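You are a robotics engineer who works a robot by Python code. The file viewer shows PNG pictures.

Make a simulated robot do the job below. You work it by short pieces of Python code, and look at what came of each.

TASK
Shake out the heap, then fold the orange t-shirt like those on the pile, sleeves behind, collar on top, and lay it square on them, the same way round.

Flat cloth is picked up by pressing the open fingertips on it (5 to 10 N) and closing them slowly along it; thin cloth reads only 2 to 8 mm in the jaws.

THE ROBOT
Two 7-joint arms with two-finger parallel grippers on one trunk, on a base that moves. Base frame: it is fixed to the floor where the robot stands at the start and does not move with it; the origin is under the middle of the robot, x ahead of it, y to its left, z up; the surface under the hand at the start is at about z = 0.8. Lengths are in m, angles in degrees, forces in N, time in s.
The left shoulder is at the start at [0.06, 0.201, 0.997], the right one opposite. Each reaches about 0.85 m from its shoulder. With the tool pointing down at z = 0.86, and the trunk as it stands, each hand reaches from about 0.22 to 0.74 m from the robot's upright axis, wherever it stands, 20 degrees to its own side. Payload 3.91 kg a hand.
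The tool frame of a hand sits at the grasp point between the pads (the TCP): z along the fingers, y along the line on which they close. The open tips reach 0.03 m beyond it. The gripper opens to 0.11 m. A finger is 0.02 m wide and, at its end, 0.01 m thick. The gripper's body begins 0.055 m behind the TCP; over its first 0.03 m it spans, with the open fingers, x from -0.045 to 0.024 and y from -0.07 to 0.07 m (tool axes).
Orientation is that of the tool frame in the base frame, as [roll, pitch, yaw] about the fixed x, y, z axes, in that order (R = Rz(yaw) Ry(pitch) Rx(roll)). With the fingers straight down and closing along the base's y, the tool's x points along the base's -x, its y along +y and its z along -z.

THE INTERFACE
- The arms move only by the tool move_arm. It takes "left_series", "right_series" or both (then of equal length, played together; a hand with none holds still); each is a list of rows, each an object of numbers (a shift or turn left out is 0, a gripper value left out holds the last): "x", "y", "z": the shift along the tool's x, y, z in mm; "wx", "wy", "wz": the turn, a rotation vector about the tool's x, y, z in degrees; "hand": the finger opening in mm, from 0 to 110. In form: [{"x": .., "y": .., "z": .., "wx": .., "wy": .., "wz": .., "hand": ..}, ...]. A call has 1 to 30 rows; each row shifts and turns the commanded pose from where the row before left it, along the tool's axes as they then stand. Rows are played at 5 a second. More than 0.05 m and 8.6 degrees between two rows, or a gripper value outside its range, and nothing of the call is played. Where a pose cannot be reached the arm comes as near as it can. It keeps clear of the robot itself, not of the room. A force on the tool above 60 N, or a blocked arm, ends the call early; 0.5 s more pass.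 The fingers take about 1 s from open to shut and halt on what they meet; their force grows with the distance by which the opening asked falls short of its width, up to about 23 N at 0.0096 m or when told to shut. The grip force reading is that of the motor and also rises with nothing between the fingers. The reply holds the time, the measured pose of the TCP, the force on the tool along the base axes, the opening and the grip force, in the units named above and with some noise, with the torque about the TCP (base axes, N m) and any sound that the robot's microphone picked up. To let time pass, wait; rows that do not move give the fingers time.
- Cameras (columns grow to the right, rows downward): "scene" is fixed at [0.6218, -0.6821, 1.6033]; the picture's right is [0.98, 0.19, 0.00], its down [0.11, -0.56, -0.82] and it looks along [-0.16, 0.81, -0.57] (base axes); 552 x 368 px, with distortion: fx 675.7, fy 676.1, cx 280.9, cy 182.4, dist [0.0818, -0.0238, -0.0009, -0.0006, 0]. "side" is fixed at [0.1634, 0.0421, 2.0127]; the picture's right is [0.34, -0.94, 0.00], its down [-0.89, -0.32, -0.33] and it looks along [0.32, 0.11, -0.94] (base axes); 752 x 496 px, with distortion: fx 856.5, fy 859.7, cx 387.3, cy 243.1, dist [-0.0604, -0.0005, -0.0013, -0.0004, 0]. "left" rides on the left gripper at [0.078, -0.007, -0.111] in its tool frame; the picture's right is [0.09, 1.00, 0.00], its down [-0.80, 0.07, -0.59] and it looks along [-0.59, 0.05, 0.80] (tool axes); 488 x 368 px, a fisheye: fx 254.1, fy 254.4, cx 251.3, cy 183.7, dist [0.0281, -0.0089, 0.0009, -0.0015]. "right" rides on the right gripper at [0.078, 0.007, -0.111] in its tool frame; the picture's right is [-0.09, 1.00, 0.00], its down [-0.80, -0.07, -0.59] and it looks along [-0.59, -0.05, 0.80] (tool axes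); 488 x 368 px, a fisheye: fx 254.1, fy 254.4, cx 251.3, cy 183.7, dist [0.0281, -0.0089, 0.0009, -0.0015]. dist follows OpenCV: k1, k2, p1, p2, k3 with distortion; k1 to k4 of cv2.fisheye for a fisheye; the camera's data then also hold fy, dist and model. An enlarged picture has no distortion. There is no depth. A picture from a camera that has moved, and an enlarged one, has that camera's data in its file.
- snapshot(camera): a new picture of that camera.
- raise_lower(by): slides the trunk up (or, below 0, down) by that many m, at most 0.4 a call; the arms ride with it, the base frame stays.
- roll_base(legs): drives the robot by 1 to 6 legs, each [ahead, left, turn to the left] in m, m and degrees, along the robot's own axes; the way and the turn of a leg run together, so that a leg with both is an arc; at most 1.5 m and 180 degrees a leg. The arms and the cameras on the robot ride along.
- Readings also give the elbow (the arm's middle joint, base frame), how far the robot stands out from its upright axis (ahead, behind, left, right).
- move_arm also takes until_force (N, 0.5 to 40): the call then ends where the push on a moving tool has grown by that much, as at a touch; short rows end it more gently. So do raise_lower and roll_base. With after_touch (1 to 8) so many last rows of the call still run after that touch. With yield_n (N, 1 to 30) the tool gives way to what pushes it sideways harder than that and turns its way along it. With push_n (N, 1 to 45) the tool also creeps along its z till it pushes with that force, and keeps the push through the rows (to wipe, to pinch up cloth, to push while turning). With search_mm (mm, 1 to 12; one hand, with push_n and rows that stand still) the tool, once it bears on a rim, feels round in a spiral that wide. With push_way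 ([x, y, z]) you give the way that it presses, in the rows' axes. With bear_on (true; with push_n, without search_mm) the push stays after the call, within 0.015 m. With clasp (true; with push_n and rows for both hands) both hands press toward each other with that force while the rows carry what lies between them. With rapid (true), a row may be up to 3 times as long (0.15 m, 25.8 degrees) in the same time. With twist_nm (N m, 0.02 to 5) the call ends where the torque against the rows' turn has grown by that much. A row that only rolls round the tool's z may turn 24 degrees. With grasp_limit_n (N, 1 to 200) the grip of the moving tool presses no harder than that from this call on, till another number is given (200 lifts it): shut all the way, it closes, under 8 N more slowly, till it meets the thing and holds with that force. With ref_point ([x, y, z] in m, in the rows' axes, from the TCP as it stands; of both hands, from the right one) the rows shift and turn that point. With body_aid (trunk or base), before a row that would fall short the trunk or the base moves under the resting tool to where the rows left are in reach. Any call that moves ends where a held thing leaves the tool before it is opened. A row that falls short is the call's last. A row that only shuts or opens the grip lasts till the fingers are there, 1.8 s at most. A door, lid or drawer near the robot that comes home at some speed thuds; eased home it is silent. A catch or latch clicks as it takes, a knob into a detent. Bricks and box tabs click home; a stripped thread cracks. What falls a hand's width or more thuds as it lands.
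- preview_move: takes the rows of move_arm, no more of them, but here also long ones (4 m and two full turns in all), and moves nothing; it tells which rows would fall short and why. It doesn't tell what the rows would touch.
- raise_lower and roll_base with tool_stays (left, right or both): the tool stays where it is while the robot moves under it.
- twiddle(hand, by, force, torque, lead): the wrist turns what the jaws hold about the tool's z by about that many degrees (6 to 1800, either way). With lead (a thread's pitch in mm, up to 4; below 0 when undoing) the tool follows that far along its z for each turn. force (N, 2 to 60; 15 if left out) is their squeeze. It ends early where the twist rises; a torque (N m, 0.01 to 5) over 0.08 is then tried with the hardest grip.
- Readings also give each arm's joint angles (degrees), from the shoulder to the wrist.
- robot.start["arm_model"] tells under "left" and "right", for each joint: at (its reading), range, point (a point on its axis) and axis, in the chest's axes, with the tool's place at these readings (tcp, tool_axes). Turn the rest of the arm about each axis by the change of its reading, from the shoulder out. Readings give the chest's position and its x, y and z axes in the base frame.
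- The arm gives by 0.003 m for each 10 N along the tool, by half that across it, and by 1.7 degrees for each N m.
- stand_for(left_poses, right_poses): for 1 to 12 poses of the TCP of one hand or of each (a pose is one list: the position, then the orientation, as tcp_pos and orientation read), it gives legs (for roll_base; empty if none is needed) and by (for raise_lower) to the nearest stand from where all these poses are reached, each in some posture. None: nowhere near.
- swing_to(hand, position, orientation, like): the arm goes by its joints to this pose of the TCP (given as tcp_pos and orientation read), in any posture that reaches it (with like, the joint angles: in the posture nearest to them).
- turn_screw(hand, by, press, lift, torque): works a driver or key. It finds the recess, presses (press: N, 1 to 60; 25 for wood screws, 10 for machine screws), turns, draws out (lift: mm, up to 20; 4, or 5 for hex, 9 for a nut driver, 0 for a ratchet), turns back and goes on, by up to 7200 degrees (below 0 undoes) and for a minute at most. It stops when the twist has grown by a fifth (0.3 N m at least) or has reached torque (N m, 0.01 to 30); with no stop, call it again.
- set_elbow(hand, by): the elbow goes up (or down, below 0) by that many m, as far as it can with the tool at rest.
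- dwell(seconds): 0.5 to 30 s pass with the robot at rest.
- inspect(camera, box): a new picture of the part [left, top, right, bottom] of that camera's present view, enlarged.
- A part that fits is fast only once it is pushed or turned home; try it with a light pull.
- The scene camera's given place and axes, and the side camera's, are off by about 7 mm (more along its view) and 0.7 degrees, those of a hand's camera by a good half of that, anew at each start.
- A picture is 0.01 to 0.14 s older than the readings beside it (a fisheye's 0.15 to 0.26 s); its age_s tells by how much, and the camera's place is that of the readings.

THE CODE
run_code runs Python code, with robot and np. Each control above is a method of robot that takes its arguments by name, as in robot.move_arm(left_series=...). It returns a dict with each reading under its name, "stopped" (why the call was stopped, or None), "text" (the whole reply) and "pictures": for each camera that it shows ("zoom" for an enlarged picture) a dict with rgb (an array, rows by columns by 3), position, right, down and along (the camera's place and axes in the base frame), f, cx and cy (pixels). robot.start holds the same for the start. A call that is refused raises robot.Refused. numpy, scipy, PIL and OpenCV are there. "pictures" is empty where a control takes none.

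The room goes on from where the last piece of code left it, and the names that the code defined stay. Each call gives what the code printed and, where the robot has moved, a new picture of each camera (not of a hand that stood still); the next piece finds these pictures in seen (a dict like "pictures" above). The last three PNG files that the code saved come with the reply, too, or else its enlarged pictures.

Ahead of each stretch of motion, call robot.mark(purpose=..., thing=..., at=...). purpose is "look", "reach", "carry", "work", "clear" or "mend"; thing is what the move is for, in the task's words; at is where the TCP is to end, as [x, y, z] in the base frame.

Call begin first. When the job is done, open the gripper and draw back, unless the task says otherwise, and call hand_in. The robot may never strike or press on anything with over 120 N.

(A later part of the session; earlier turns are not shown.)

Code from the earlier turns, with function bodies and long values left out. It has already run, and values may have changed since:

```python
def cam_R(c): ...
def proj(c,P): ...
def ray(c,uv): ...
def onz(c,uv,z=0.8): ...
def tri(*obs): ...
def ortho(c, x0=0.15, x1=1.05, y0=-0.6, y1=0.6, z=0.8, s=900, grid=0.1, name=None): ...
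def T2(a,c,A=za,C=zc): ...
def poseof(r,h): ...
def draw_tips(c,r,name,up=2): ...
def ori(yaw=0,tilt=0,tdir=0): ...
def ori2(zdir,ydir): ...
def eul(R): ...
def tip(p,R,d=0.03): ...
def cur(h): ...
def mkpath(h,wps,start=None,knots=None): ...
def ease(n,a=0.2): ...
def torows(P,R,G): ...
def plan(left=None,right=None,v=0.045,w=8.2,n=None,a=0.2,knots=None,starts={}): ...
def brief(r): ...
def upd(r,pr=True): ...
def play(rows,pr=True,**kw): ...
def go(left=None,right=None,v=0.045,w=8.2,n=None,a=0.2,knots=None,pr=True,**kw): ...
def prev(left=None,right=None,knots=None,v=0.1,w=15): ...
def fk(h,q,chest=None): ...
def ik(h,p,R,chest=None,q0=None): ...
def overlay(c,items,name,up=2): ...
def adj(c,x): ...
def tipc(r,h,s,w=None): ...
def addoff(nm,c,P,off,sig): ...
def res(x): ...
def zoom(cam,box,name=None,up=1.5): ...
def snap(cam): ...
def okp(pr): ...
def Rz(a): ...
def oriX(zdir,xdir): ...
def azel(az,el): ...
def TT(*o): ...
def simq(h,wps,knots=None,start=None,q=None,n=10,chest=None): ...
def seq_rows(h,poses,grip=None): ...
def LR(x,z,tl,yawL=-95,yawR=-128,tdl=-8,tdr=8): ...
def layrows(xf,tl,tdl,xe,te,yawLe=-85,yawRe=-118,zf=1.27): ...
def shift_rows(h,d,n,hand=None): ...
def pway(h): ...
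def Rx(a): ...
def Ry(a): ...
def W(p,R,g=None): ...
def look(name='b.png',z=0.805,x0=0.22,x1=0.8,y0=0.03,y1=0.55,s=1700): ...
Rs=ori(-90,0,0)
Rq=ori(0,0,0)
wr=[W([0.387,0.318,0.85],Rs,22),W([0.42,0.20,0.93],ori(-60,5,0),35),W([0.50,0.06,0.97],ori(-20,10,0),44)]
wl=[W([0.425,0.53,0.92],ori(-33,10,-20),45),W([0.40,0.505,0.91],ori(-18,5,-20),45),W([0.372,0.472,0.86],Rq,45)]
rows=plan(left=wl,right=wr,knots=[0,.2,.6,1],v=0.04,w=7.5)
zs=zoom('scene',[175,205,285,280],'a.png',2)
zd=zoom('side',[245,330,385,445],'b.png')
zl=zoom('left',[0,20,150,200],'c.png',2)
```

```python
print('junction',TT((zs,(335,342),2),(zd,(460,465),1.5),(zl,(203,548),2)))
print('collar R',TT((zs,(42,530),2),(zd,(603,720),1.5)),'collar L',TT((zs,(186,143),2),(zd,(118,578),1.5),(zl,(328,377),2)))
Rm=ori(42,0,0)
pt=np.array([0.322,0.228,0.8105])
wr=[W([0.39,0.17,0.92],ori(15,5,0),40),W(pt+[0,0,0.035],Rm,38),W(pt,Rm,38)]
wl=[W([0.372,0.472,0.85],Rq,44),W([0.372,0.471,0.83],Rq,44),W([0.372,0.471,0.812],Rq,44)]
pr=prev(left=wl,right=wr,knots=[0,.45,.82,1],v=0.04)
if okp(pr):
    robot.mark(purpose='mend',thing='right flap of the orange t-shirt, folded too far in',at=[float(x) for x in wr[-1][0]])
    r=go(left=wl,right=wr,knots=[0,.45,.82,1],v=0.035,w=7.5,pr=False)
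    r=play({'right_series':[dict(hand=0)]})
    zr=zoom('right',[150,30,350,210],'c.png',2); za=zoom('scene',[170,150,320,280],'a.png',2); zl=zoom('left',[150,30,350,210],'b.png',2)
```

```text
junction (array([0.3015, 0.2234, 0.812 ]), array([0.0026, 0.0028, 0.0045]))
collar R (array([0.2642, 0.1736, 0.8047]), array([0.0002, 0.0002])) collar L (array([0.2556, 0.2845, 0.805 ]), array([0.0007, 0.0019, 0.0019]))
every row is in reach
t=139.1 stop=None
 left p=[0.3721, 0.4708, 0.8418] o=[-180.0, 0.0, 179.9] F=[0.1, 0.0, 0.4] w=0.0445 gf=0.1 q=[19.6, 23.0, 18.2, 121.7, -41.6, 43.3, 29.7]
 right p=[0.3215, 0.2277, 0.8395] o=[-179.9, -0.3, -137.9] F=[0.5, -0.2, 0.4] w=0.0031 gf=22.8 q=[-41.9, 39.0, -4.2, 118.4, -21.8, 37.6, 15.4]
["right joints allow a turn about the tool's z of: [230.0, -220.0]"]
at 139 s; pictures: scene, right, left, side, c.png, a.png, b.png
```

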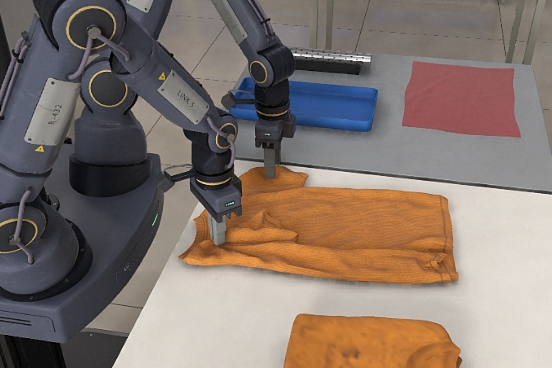

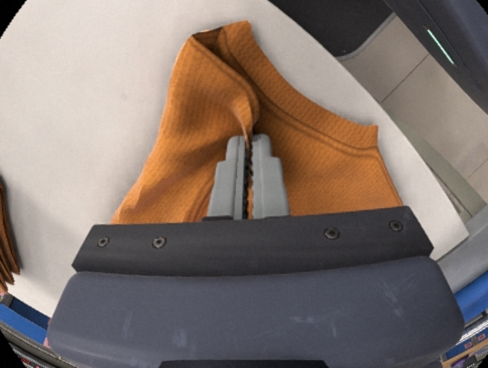

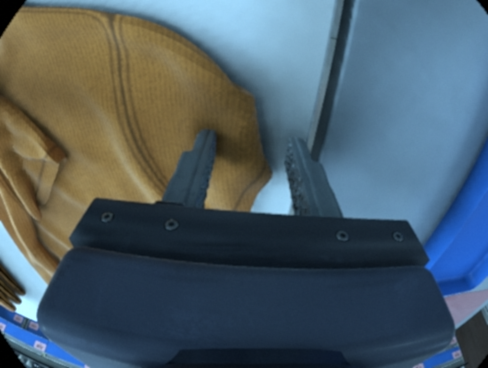

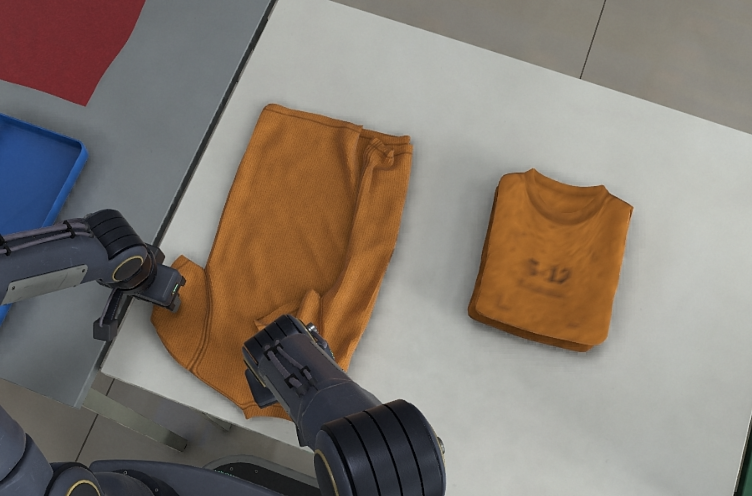

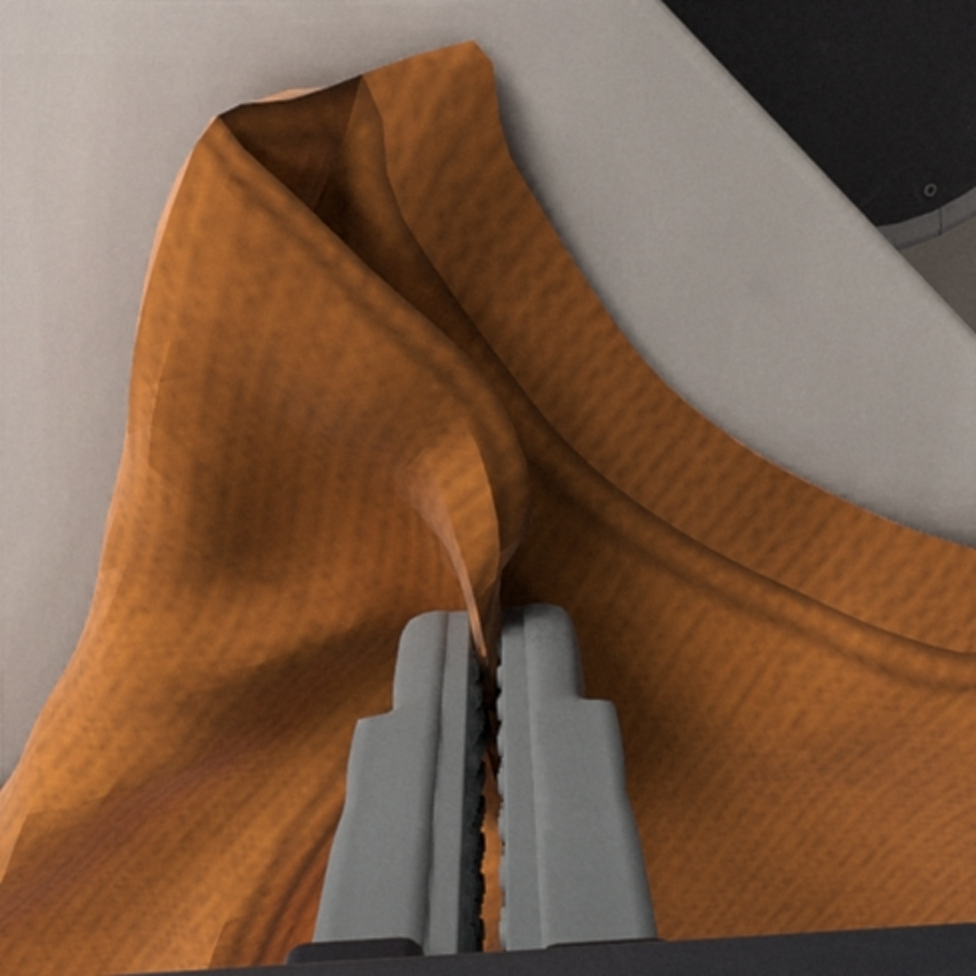

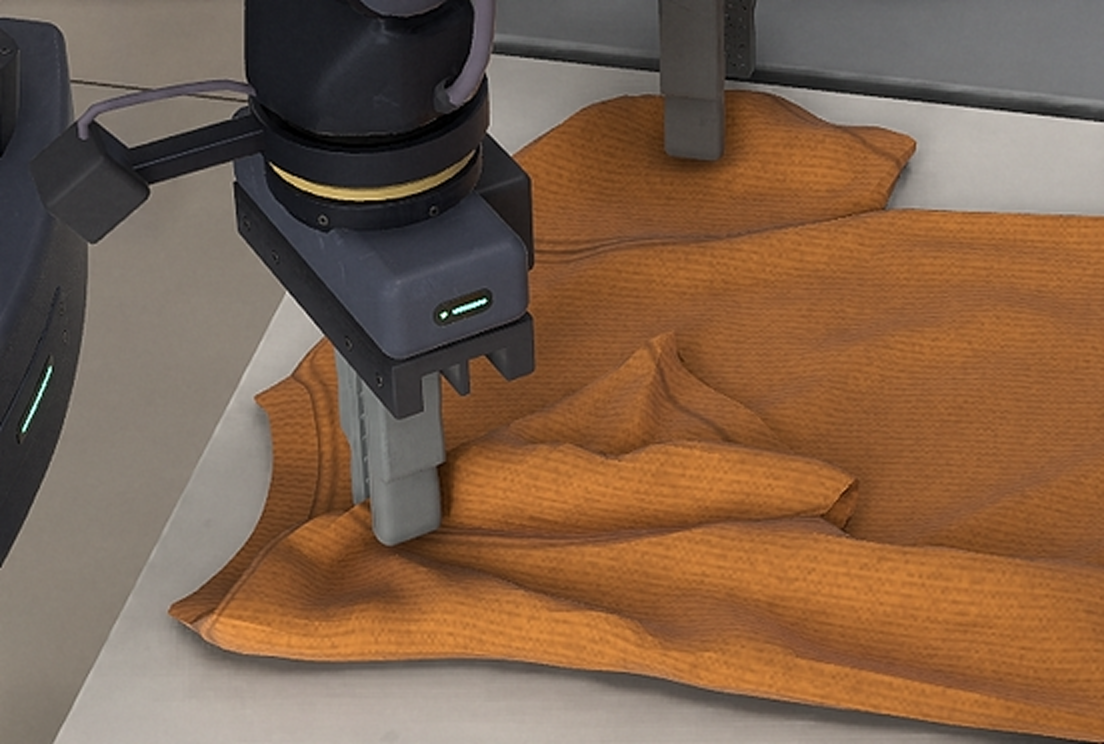

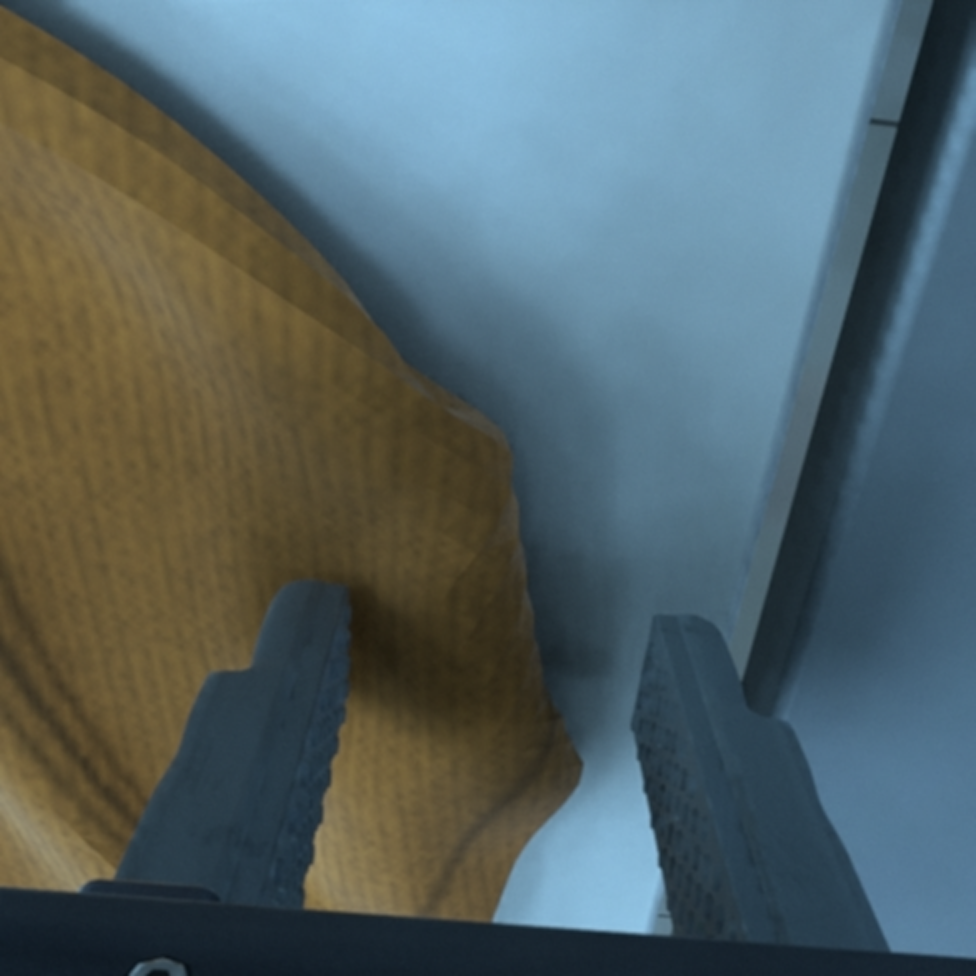

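```python
wr=[W([0.326,0.215,0.817],Rm,0),W([0.334,0.184,0.816],Rm,0)]
robot.mark(purpose='mend',thing='right flap of the orange t-shirt, folded too far in',at=[float(x) for x in wr[-1][0]])
r=go(right=wr,v=0.01)
look('b.png'); za=zoom('scene',[170,150,340,290],'a.png',2); zr=zoom('right',[60,0,400,215],'c.png',2)
```

```text
t=140.6 stop=None
 left p=[0.3721, 0.4706, 0.8418] o=[-180.0, 0.0, 179.9] F=[0.1, 0.1, 0.4] w=0.0445 gf=0.1 q=[19.6, 23.0, 18.2, 121.7, -41.6, 43.3, 29.7]
 right p=[0.3336, 0.1838, 0.8465] o=[-179.7, 0.2, -137.8] F=[0.2, 0.0, 0.0] w=0.0031 gf=23.2 q=[-36.6, 34.0, -5.7, 121.4, -23.6, 37.5, 9.7]
["right joints allow a turn about the tool's z of: [240.0, -220.0]"]
at 141 s; pictures: scene, right, side, b.png, a.png, c.png
```

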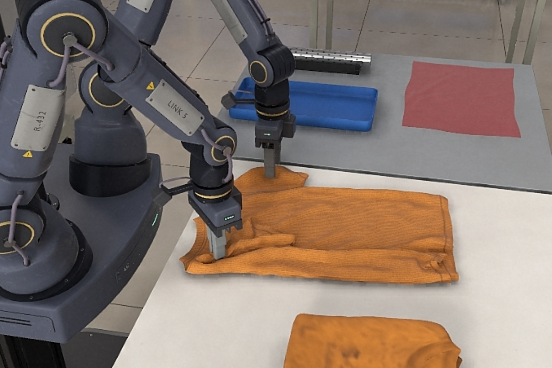

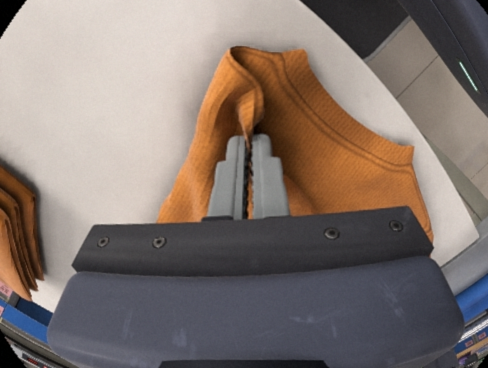

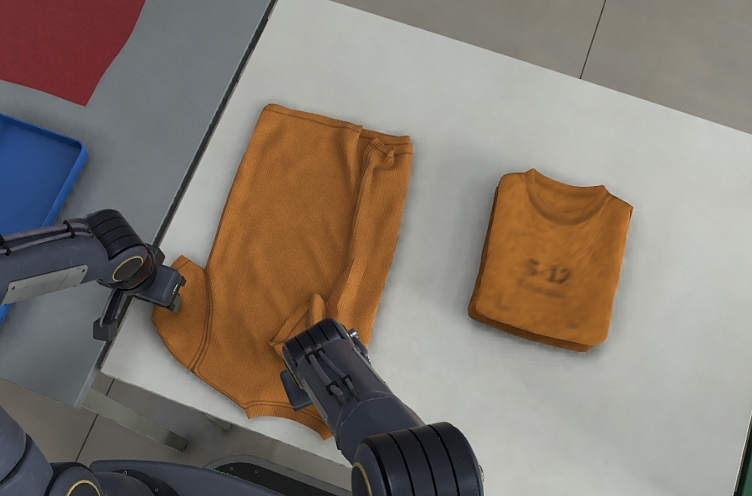

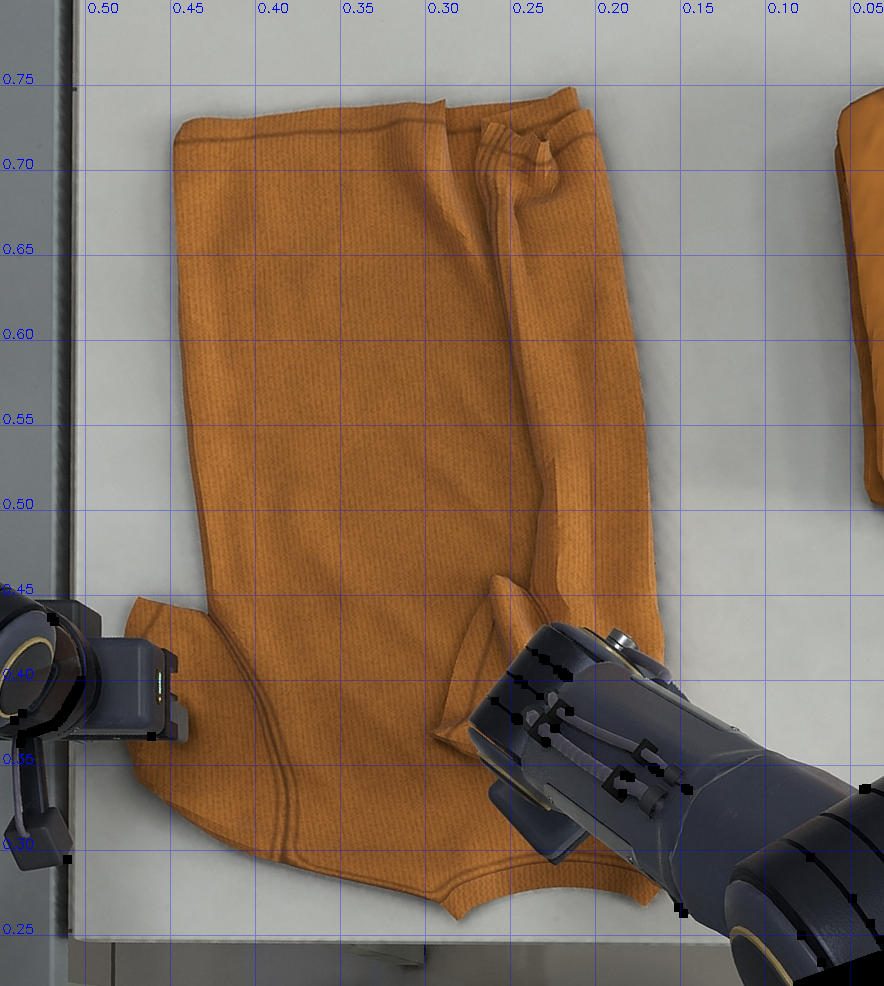

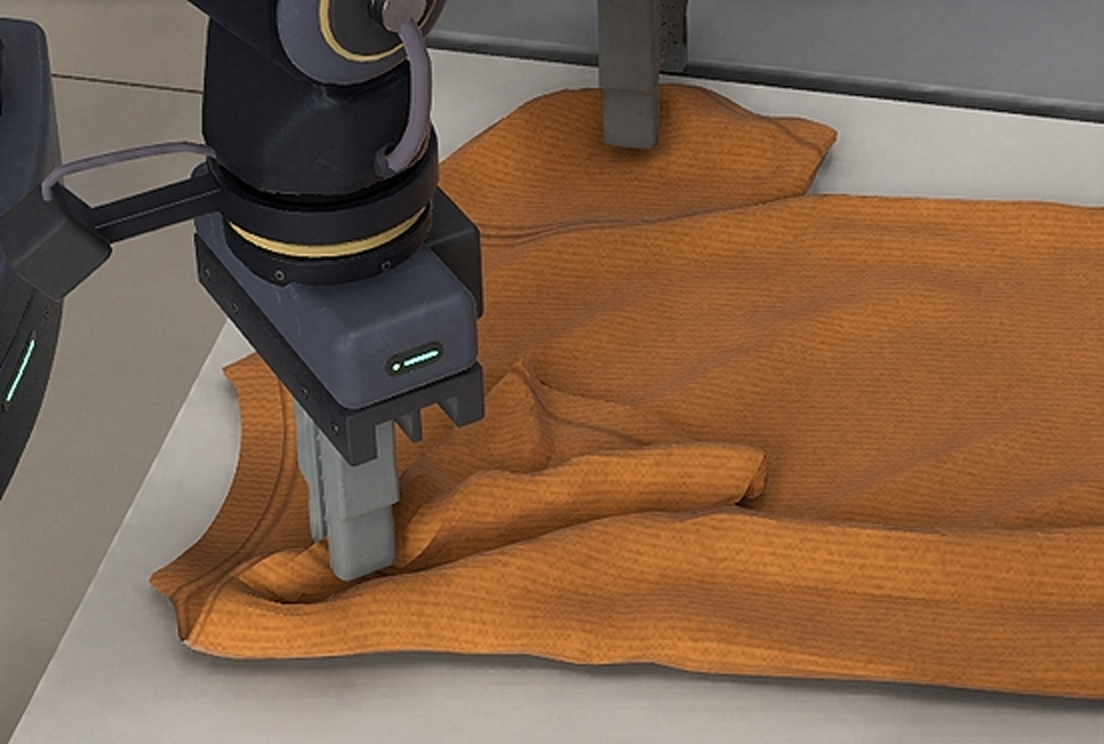

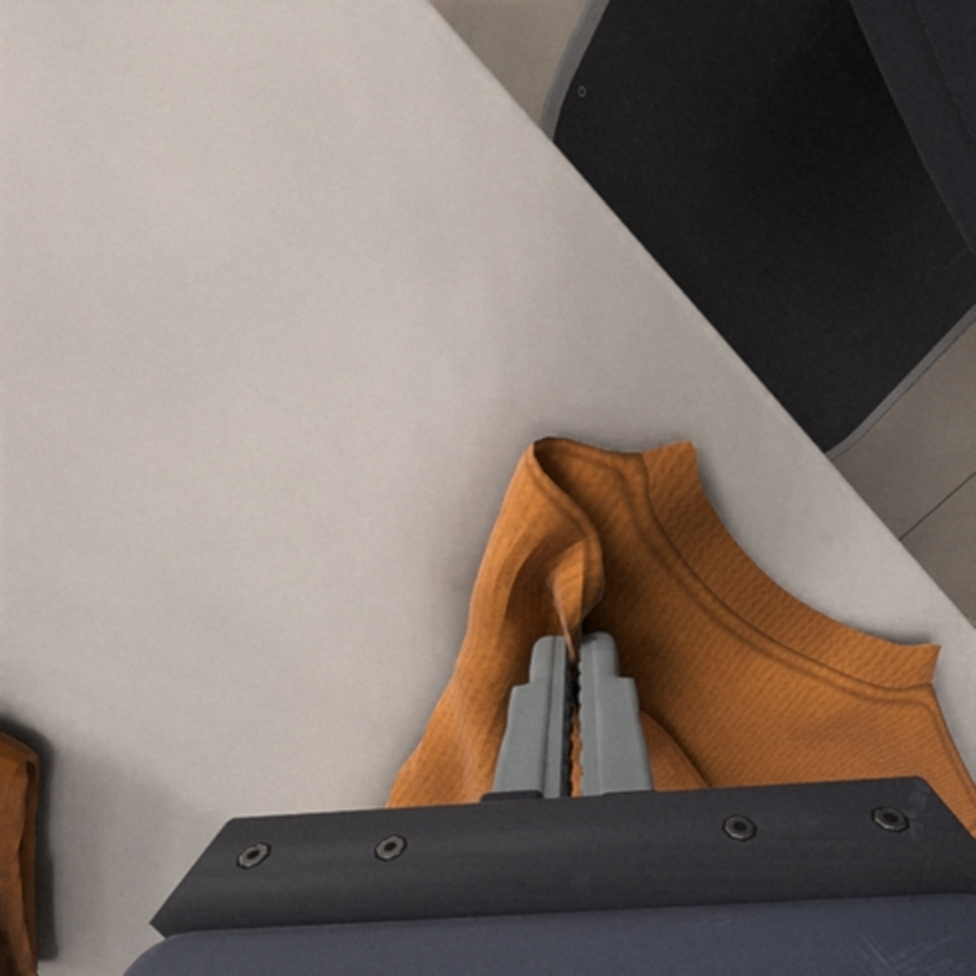

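```python
wr=[W([0.334,0.186,0.85],Rm,24),W([0.40,0.11,0.93],ori(25,5,0),35),W([0.50,0.0,0.98],ori(0,10,0),44)]
robot.mark(purpose='clear',thing='right flap of the orange t-shirt',at=[float(x) for x in wr[-1][0]])
rows=plan(right=wr,v=0.04,w=7.5)
for x in rows['right_series'][:4]: x['hand']=24
rows['right_series']=[dict(hand=24)]+rows['right_series']
r=play(rows,pr=False)
robot.mark(purpose='reach',thing='left sleeve of the orange t-shirt',at=[0.372,0.457,0.835])
r=play({'left_series':shift_rows('left',[0,0,-0.012],6)},until_force=3,pr=False)
p,R=cur('left'); print('tip',p+R[:,2]*0.03,r['stopped'])
rows=shift_rows('left',[0,-0.015,0],8,hand=0)+[dict(hand=0)]
r=play({'left_series':rows},push_n=4,push_way=pway('left'))
look('b.png'); zl=zoom('left',[150,30,350,210],'c.png',2); za=zoom('scene',[170,140,340,290],'a.png',2)
```

```text
tip [0.372  0.47   0.8052] stopped in row 6 (left hand): the force on the tool changed by as much as was asked; the commanded pose now lies on the row's line, as far along as the tool got
t=148.2 stop=None
 left p=[0.372, 0.4553, 0.8348] o=[179.9, -0.1, 179.9] F=[0.5, 0.8, 3.2] w=0.0034 gf=23.2 q=[16.8, 24.8, 17.6, 122.3, -43.1, 42.3, 33.7]
 right p=[0.4953, -0.0018, 1.0077] o=[179.7, 9.8, -180.0] F=[0.3, -0.3, -0.2] w=0.0443 gf=0.0 q=[-20.1, 19.5, -17.3, 91.8, -16.5, 61.6, 9.3]
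["left joints allow a turn about the tool's z of: [230.0, -240.0]"]
at 148 s; pictures: scene, right, left, side, b.png, c.png, a.png
```

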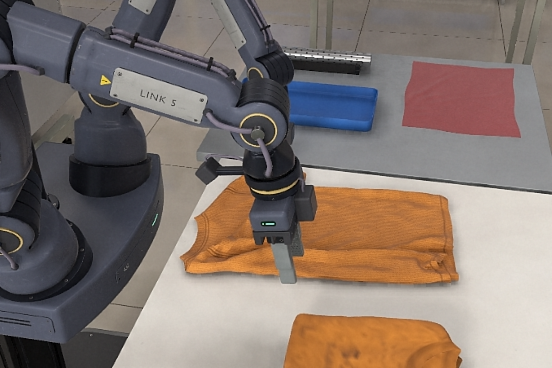

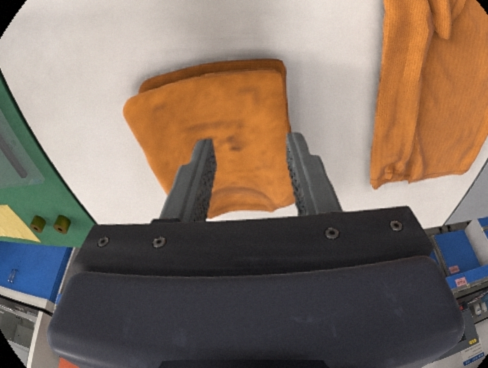

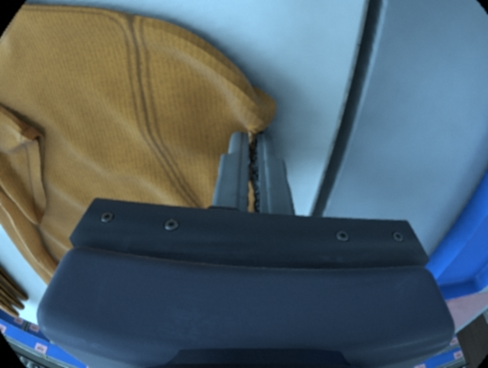

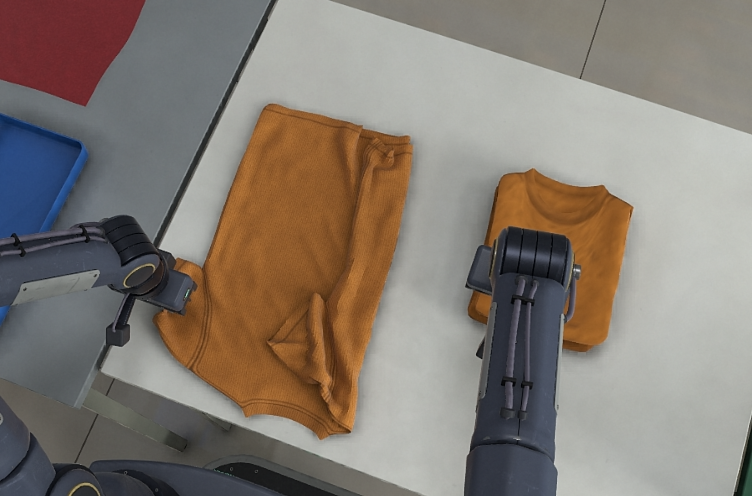

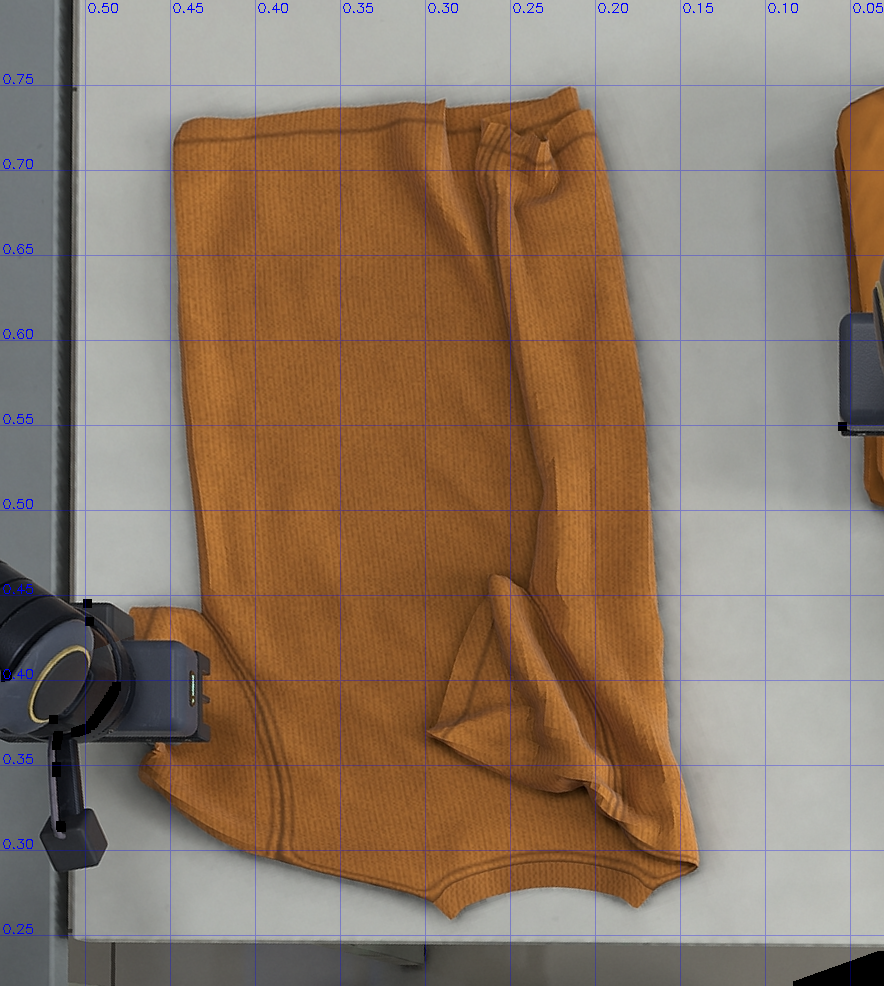

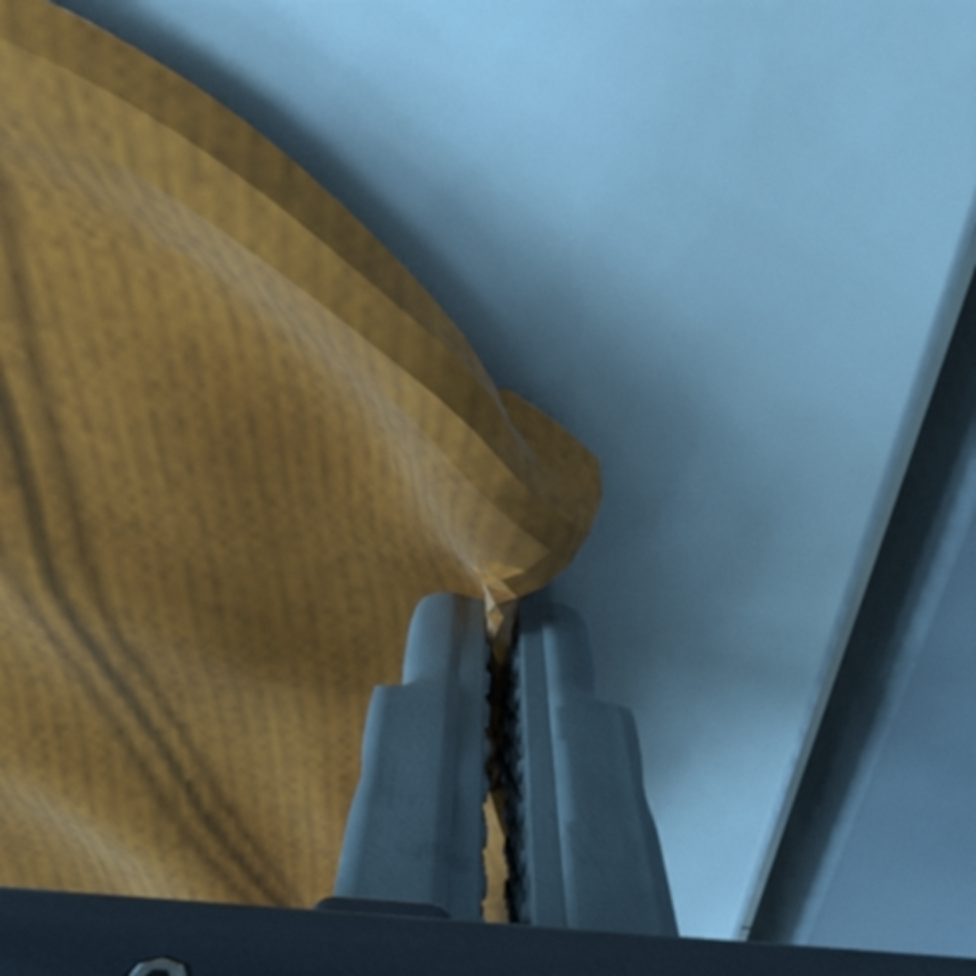

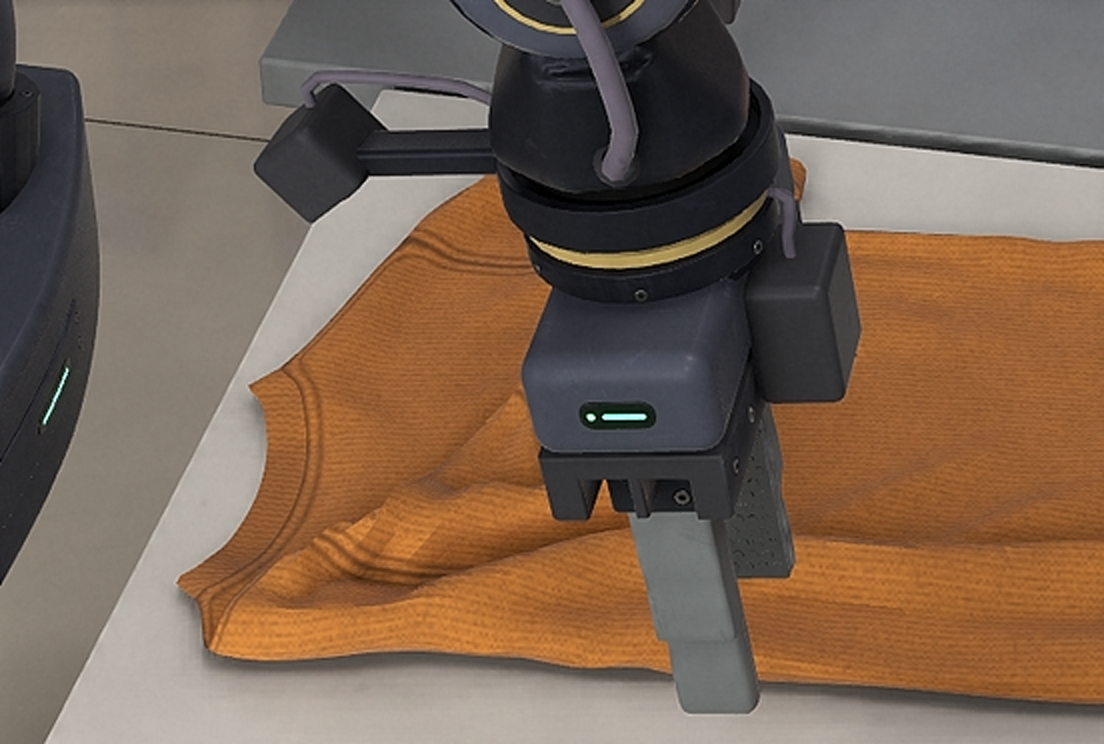

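```python
wl=[W([0.375,0.437,0.848],Rx(3)@Rq),W([0.384,0.35,0.888],Rx(14)@ori(3)),W([0.392,0.282,0.866],Rx(24)@ori(6)),W([0.395,0.256,0.840],Rx(28)@ori(7))]
pr=prev(left=wl,v=0.04)
if okp(pr):
    robot.mark(purpose='work',thing='orange t-shirt: fold its left sleeve and side onto the back',at=[float(x) for x in wl[-1][0]])
    r=go(left=wl,v=0.022,w=6)
    look('b.png'); zl=zoom('left',[100,0,488,215],'c.png',2); za=zoom('scene',[160,140,480,300],'a.png',2)
```

```text
every row is in reach
t=152.4 stop=None
 left p=[0.3957, 0.2432, 0.8657] o=[152.6, 3.2, -174.1] F=[-0.9, 0.0, 0.7] w=0.0032 gf=23.2 q=[-27.2, 52.6, 18.1, 95.5, -47.8, 79.9, 78.9]
 right p=[0.4953, -0.0026, 1.0076] o=[179.7, 9.8, -180.0] F=[0.3, -0.2, -0.2] w=0.0443 gf=0.0 q=[-20.2, 19.4, -17.3, 91.9, -16.5, 61.6, 9.4]
["left joints allow a turn about the tool's z of: [260.0, -160.0]"]
at 153 s; pictures: scene, left, side, b.png, c.png, a.png
```

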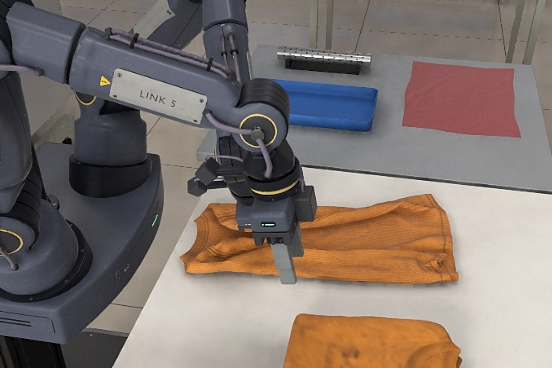

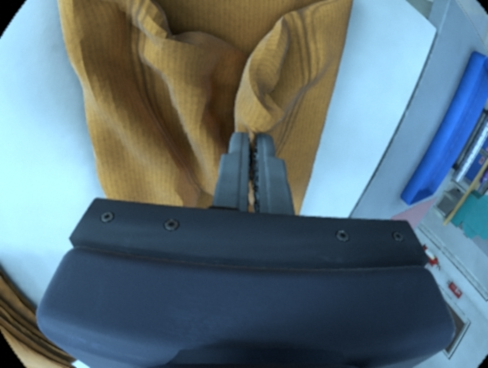

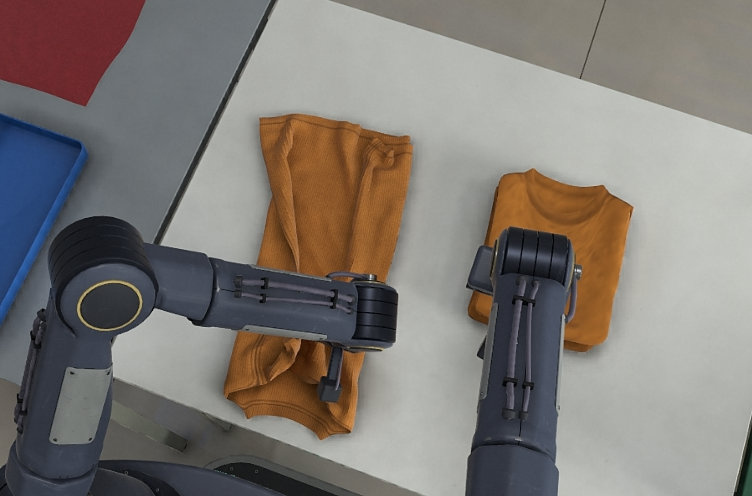

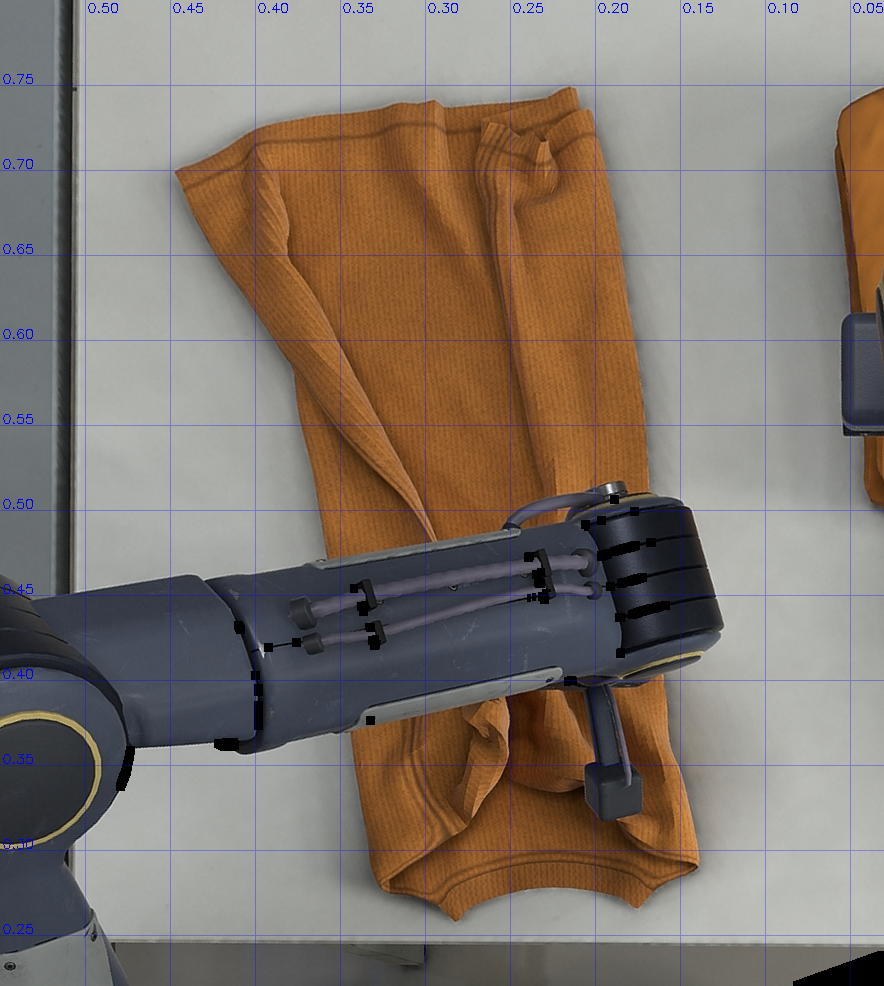

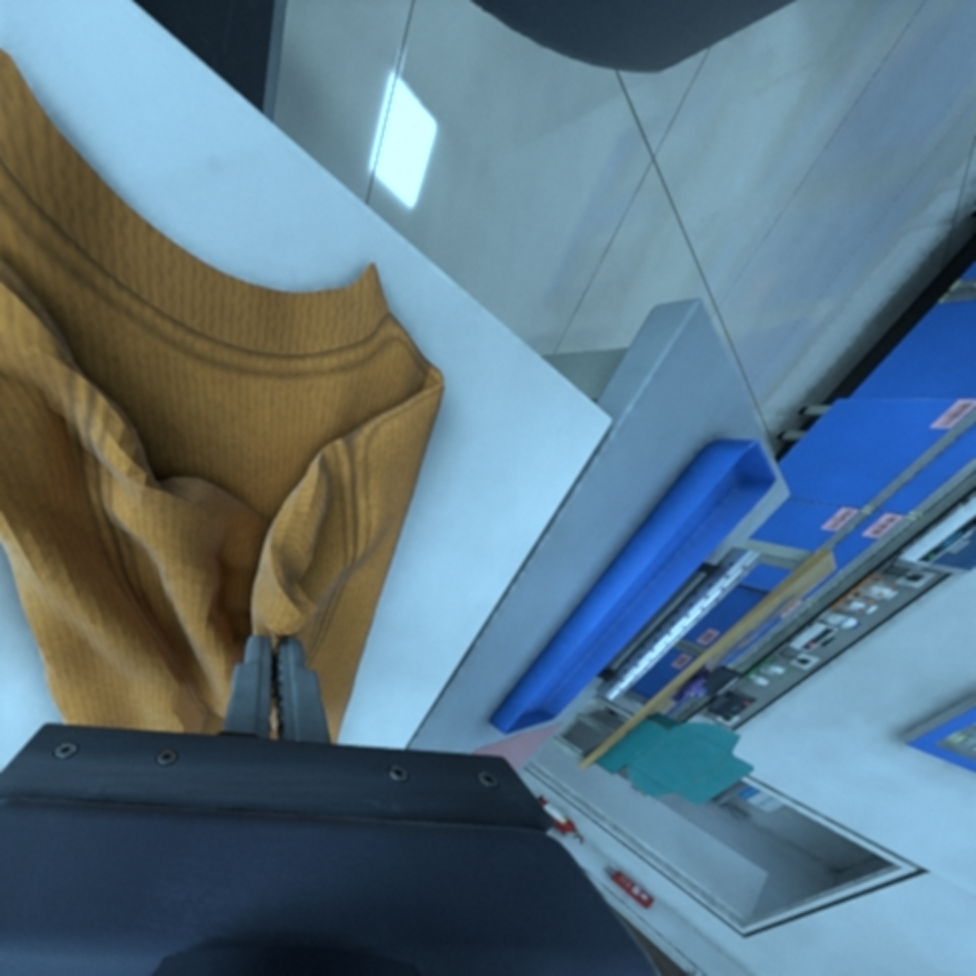

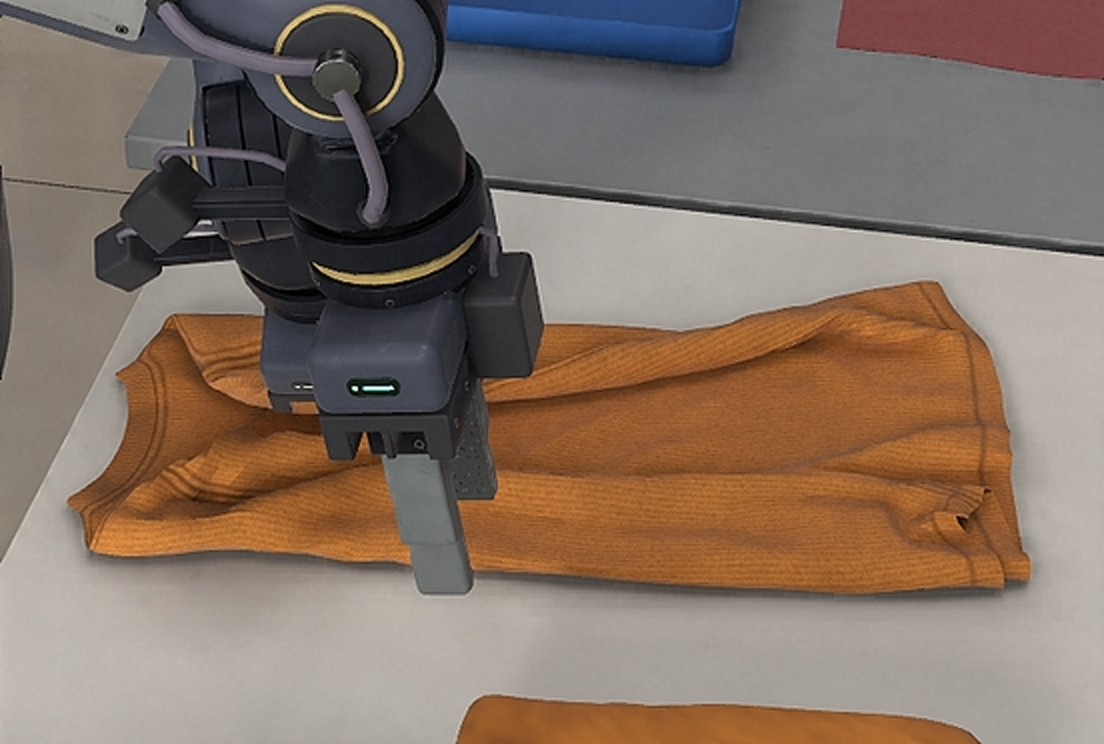

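```python
Rc=Rx(28)@ori(7)
Rh2=ori(22,20,22)
cpt=np.array([0.672,0.428,0.803])
wl=[W([0.396,0.240,0.856],Rc,20),W([0.46,0.27,0.91],Rx(15)@ori(12,5,10),35),W([0.62,0.40,0.90],ori(20,17,20),44),W(cpt+[0,0,0.055],Rh2,44)]
pr=prev(left=wl,v=0.05)
if okp(pr):
    robot.mark(purpose='reach',thing='left hem corner of the orange t-shirt',at=[float(x) for x in tip(cpt,Rh2)])
    rows=plan(left=wl,v=0.04,w=7)
    for x in rows['left_series'][:3]: x['hand']=20
    rows['left_series']=[dict(hand=20)]+rows['left_series']
    r=play(rows)
    look('b.png'); zl=zoom('left',[110,0,390,210],'c.png',2); za=zoom('scene',[330,150,480,260],'a.png',2)
```

```text
every row is in reach
t=157.0 stop=None
 left p=[0.6602, 0.4244, 0.8875] o=[179.9, 19.9, -157.8] F=[-0.1, -0.3, -0.1] w=0.0445 gf=0.0 q=[2.2, 51.3, 15.5, 67.5, -51.4, 55.9, 52.7]
 right p=[0.4953, -0.002, 1.0077] o=[179.7, 9.8, -180.0] F=[0.3, -0.3, -0.2] w=0.0443 gf=0.1 q=[-20.2, 19.3, -17.4, 92.0, -16.6, 61.6, 9.4]
["left joints allow a turn about the tool's z of: [230.0, -170.0]"]
at 157 s; pictures: scene, left, side, b.png, c.png, a.png
```

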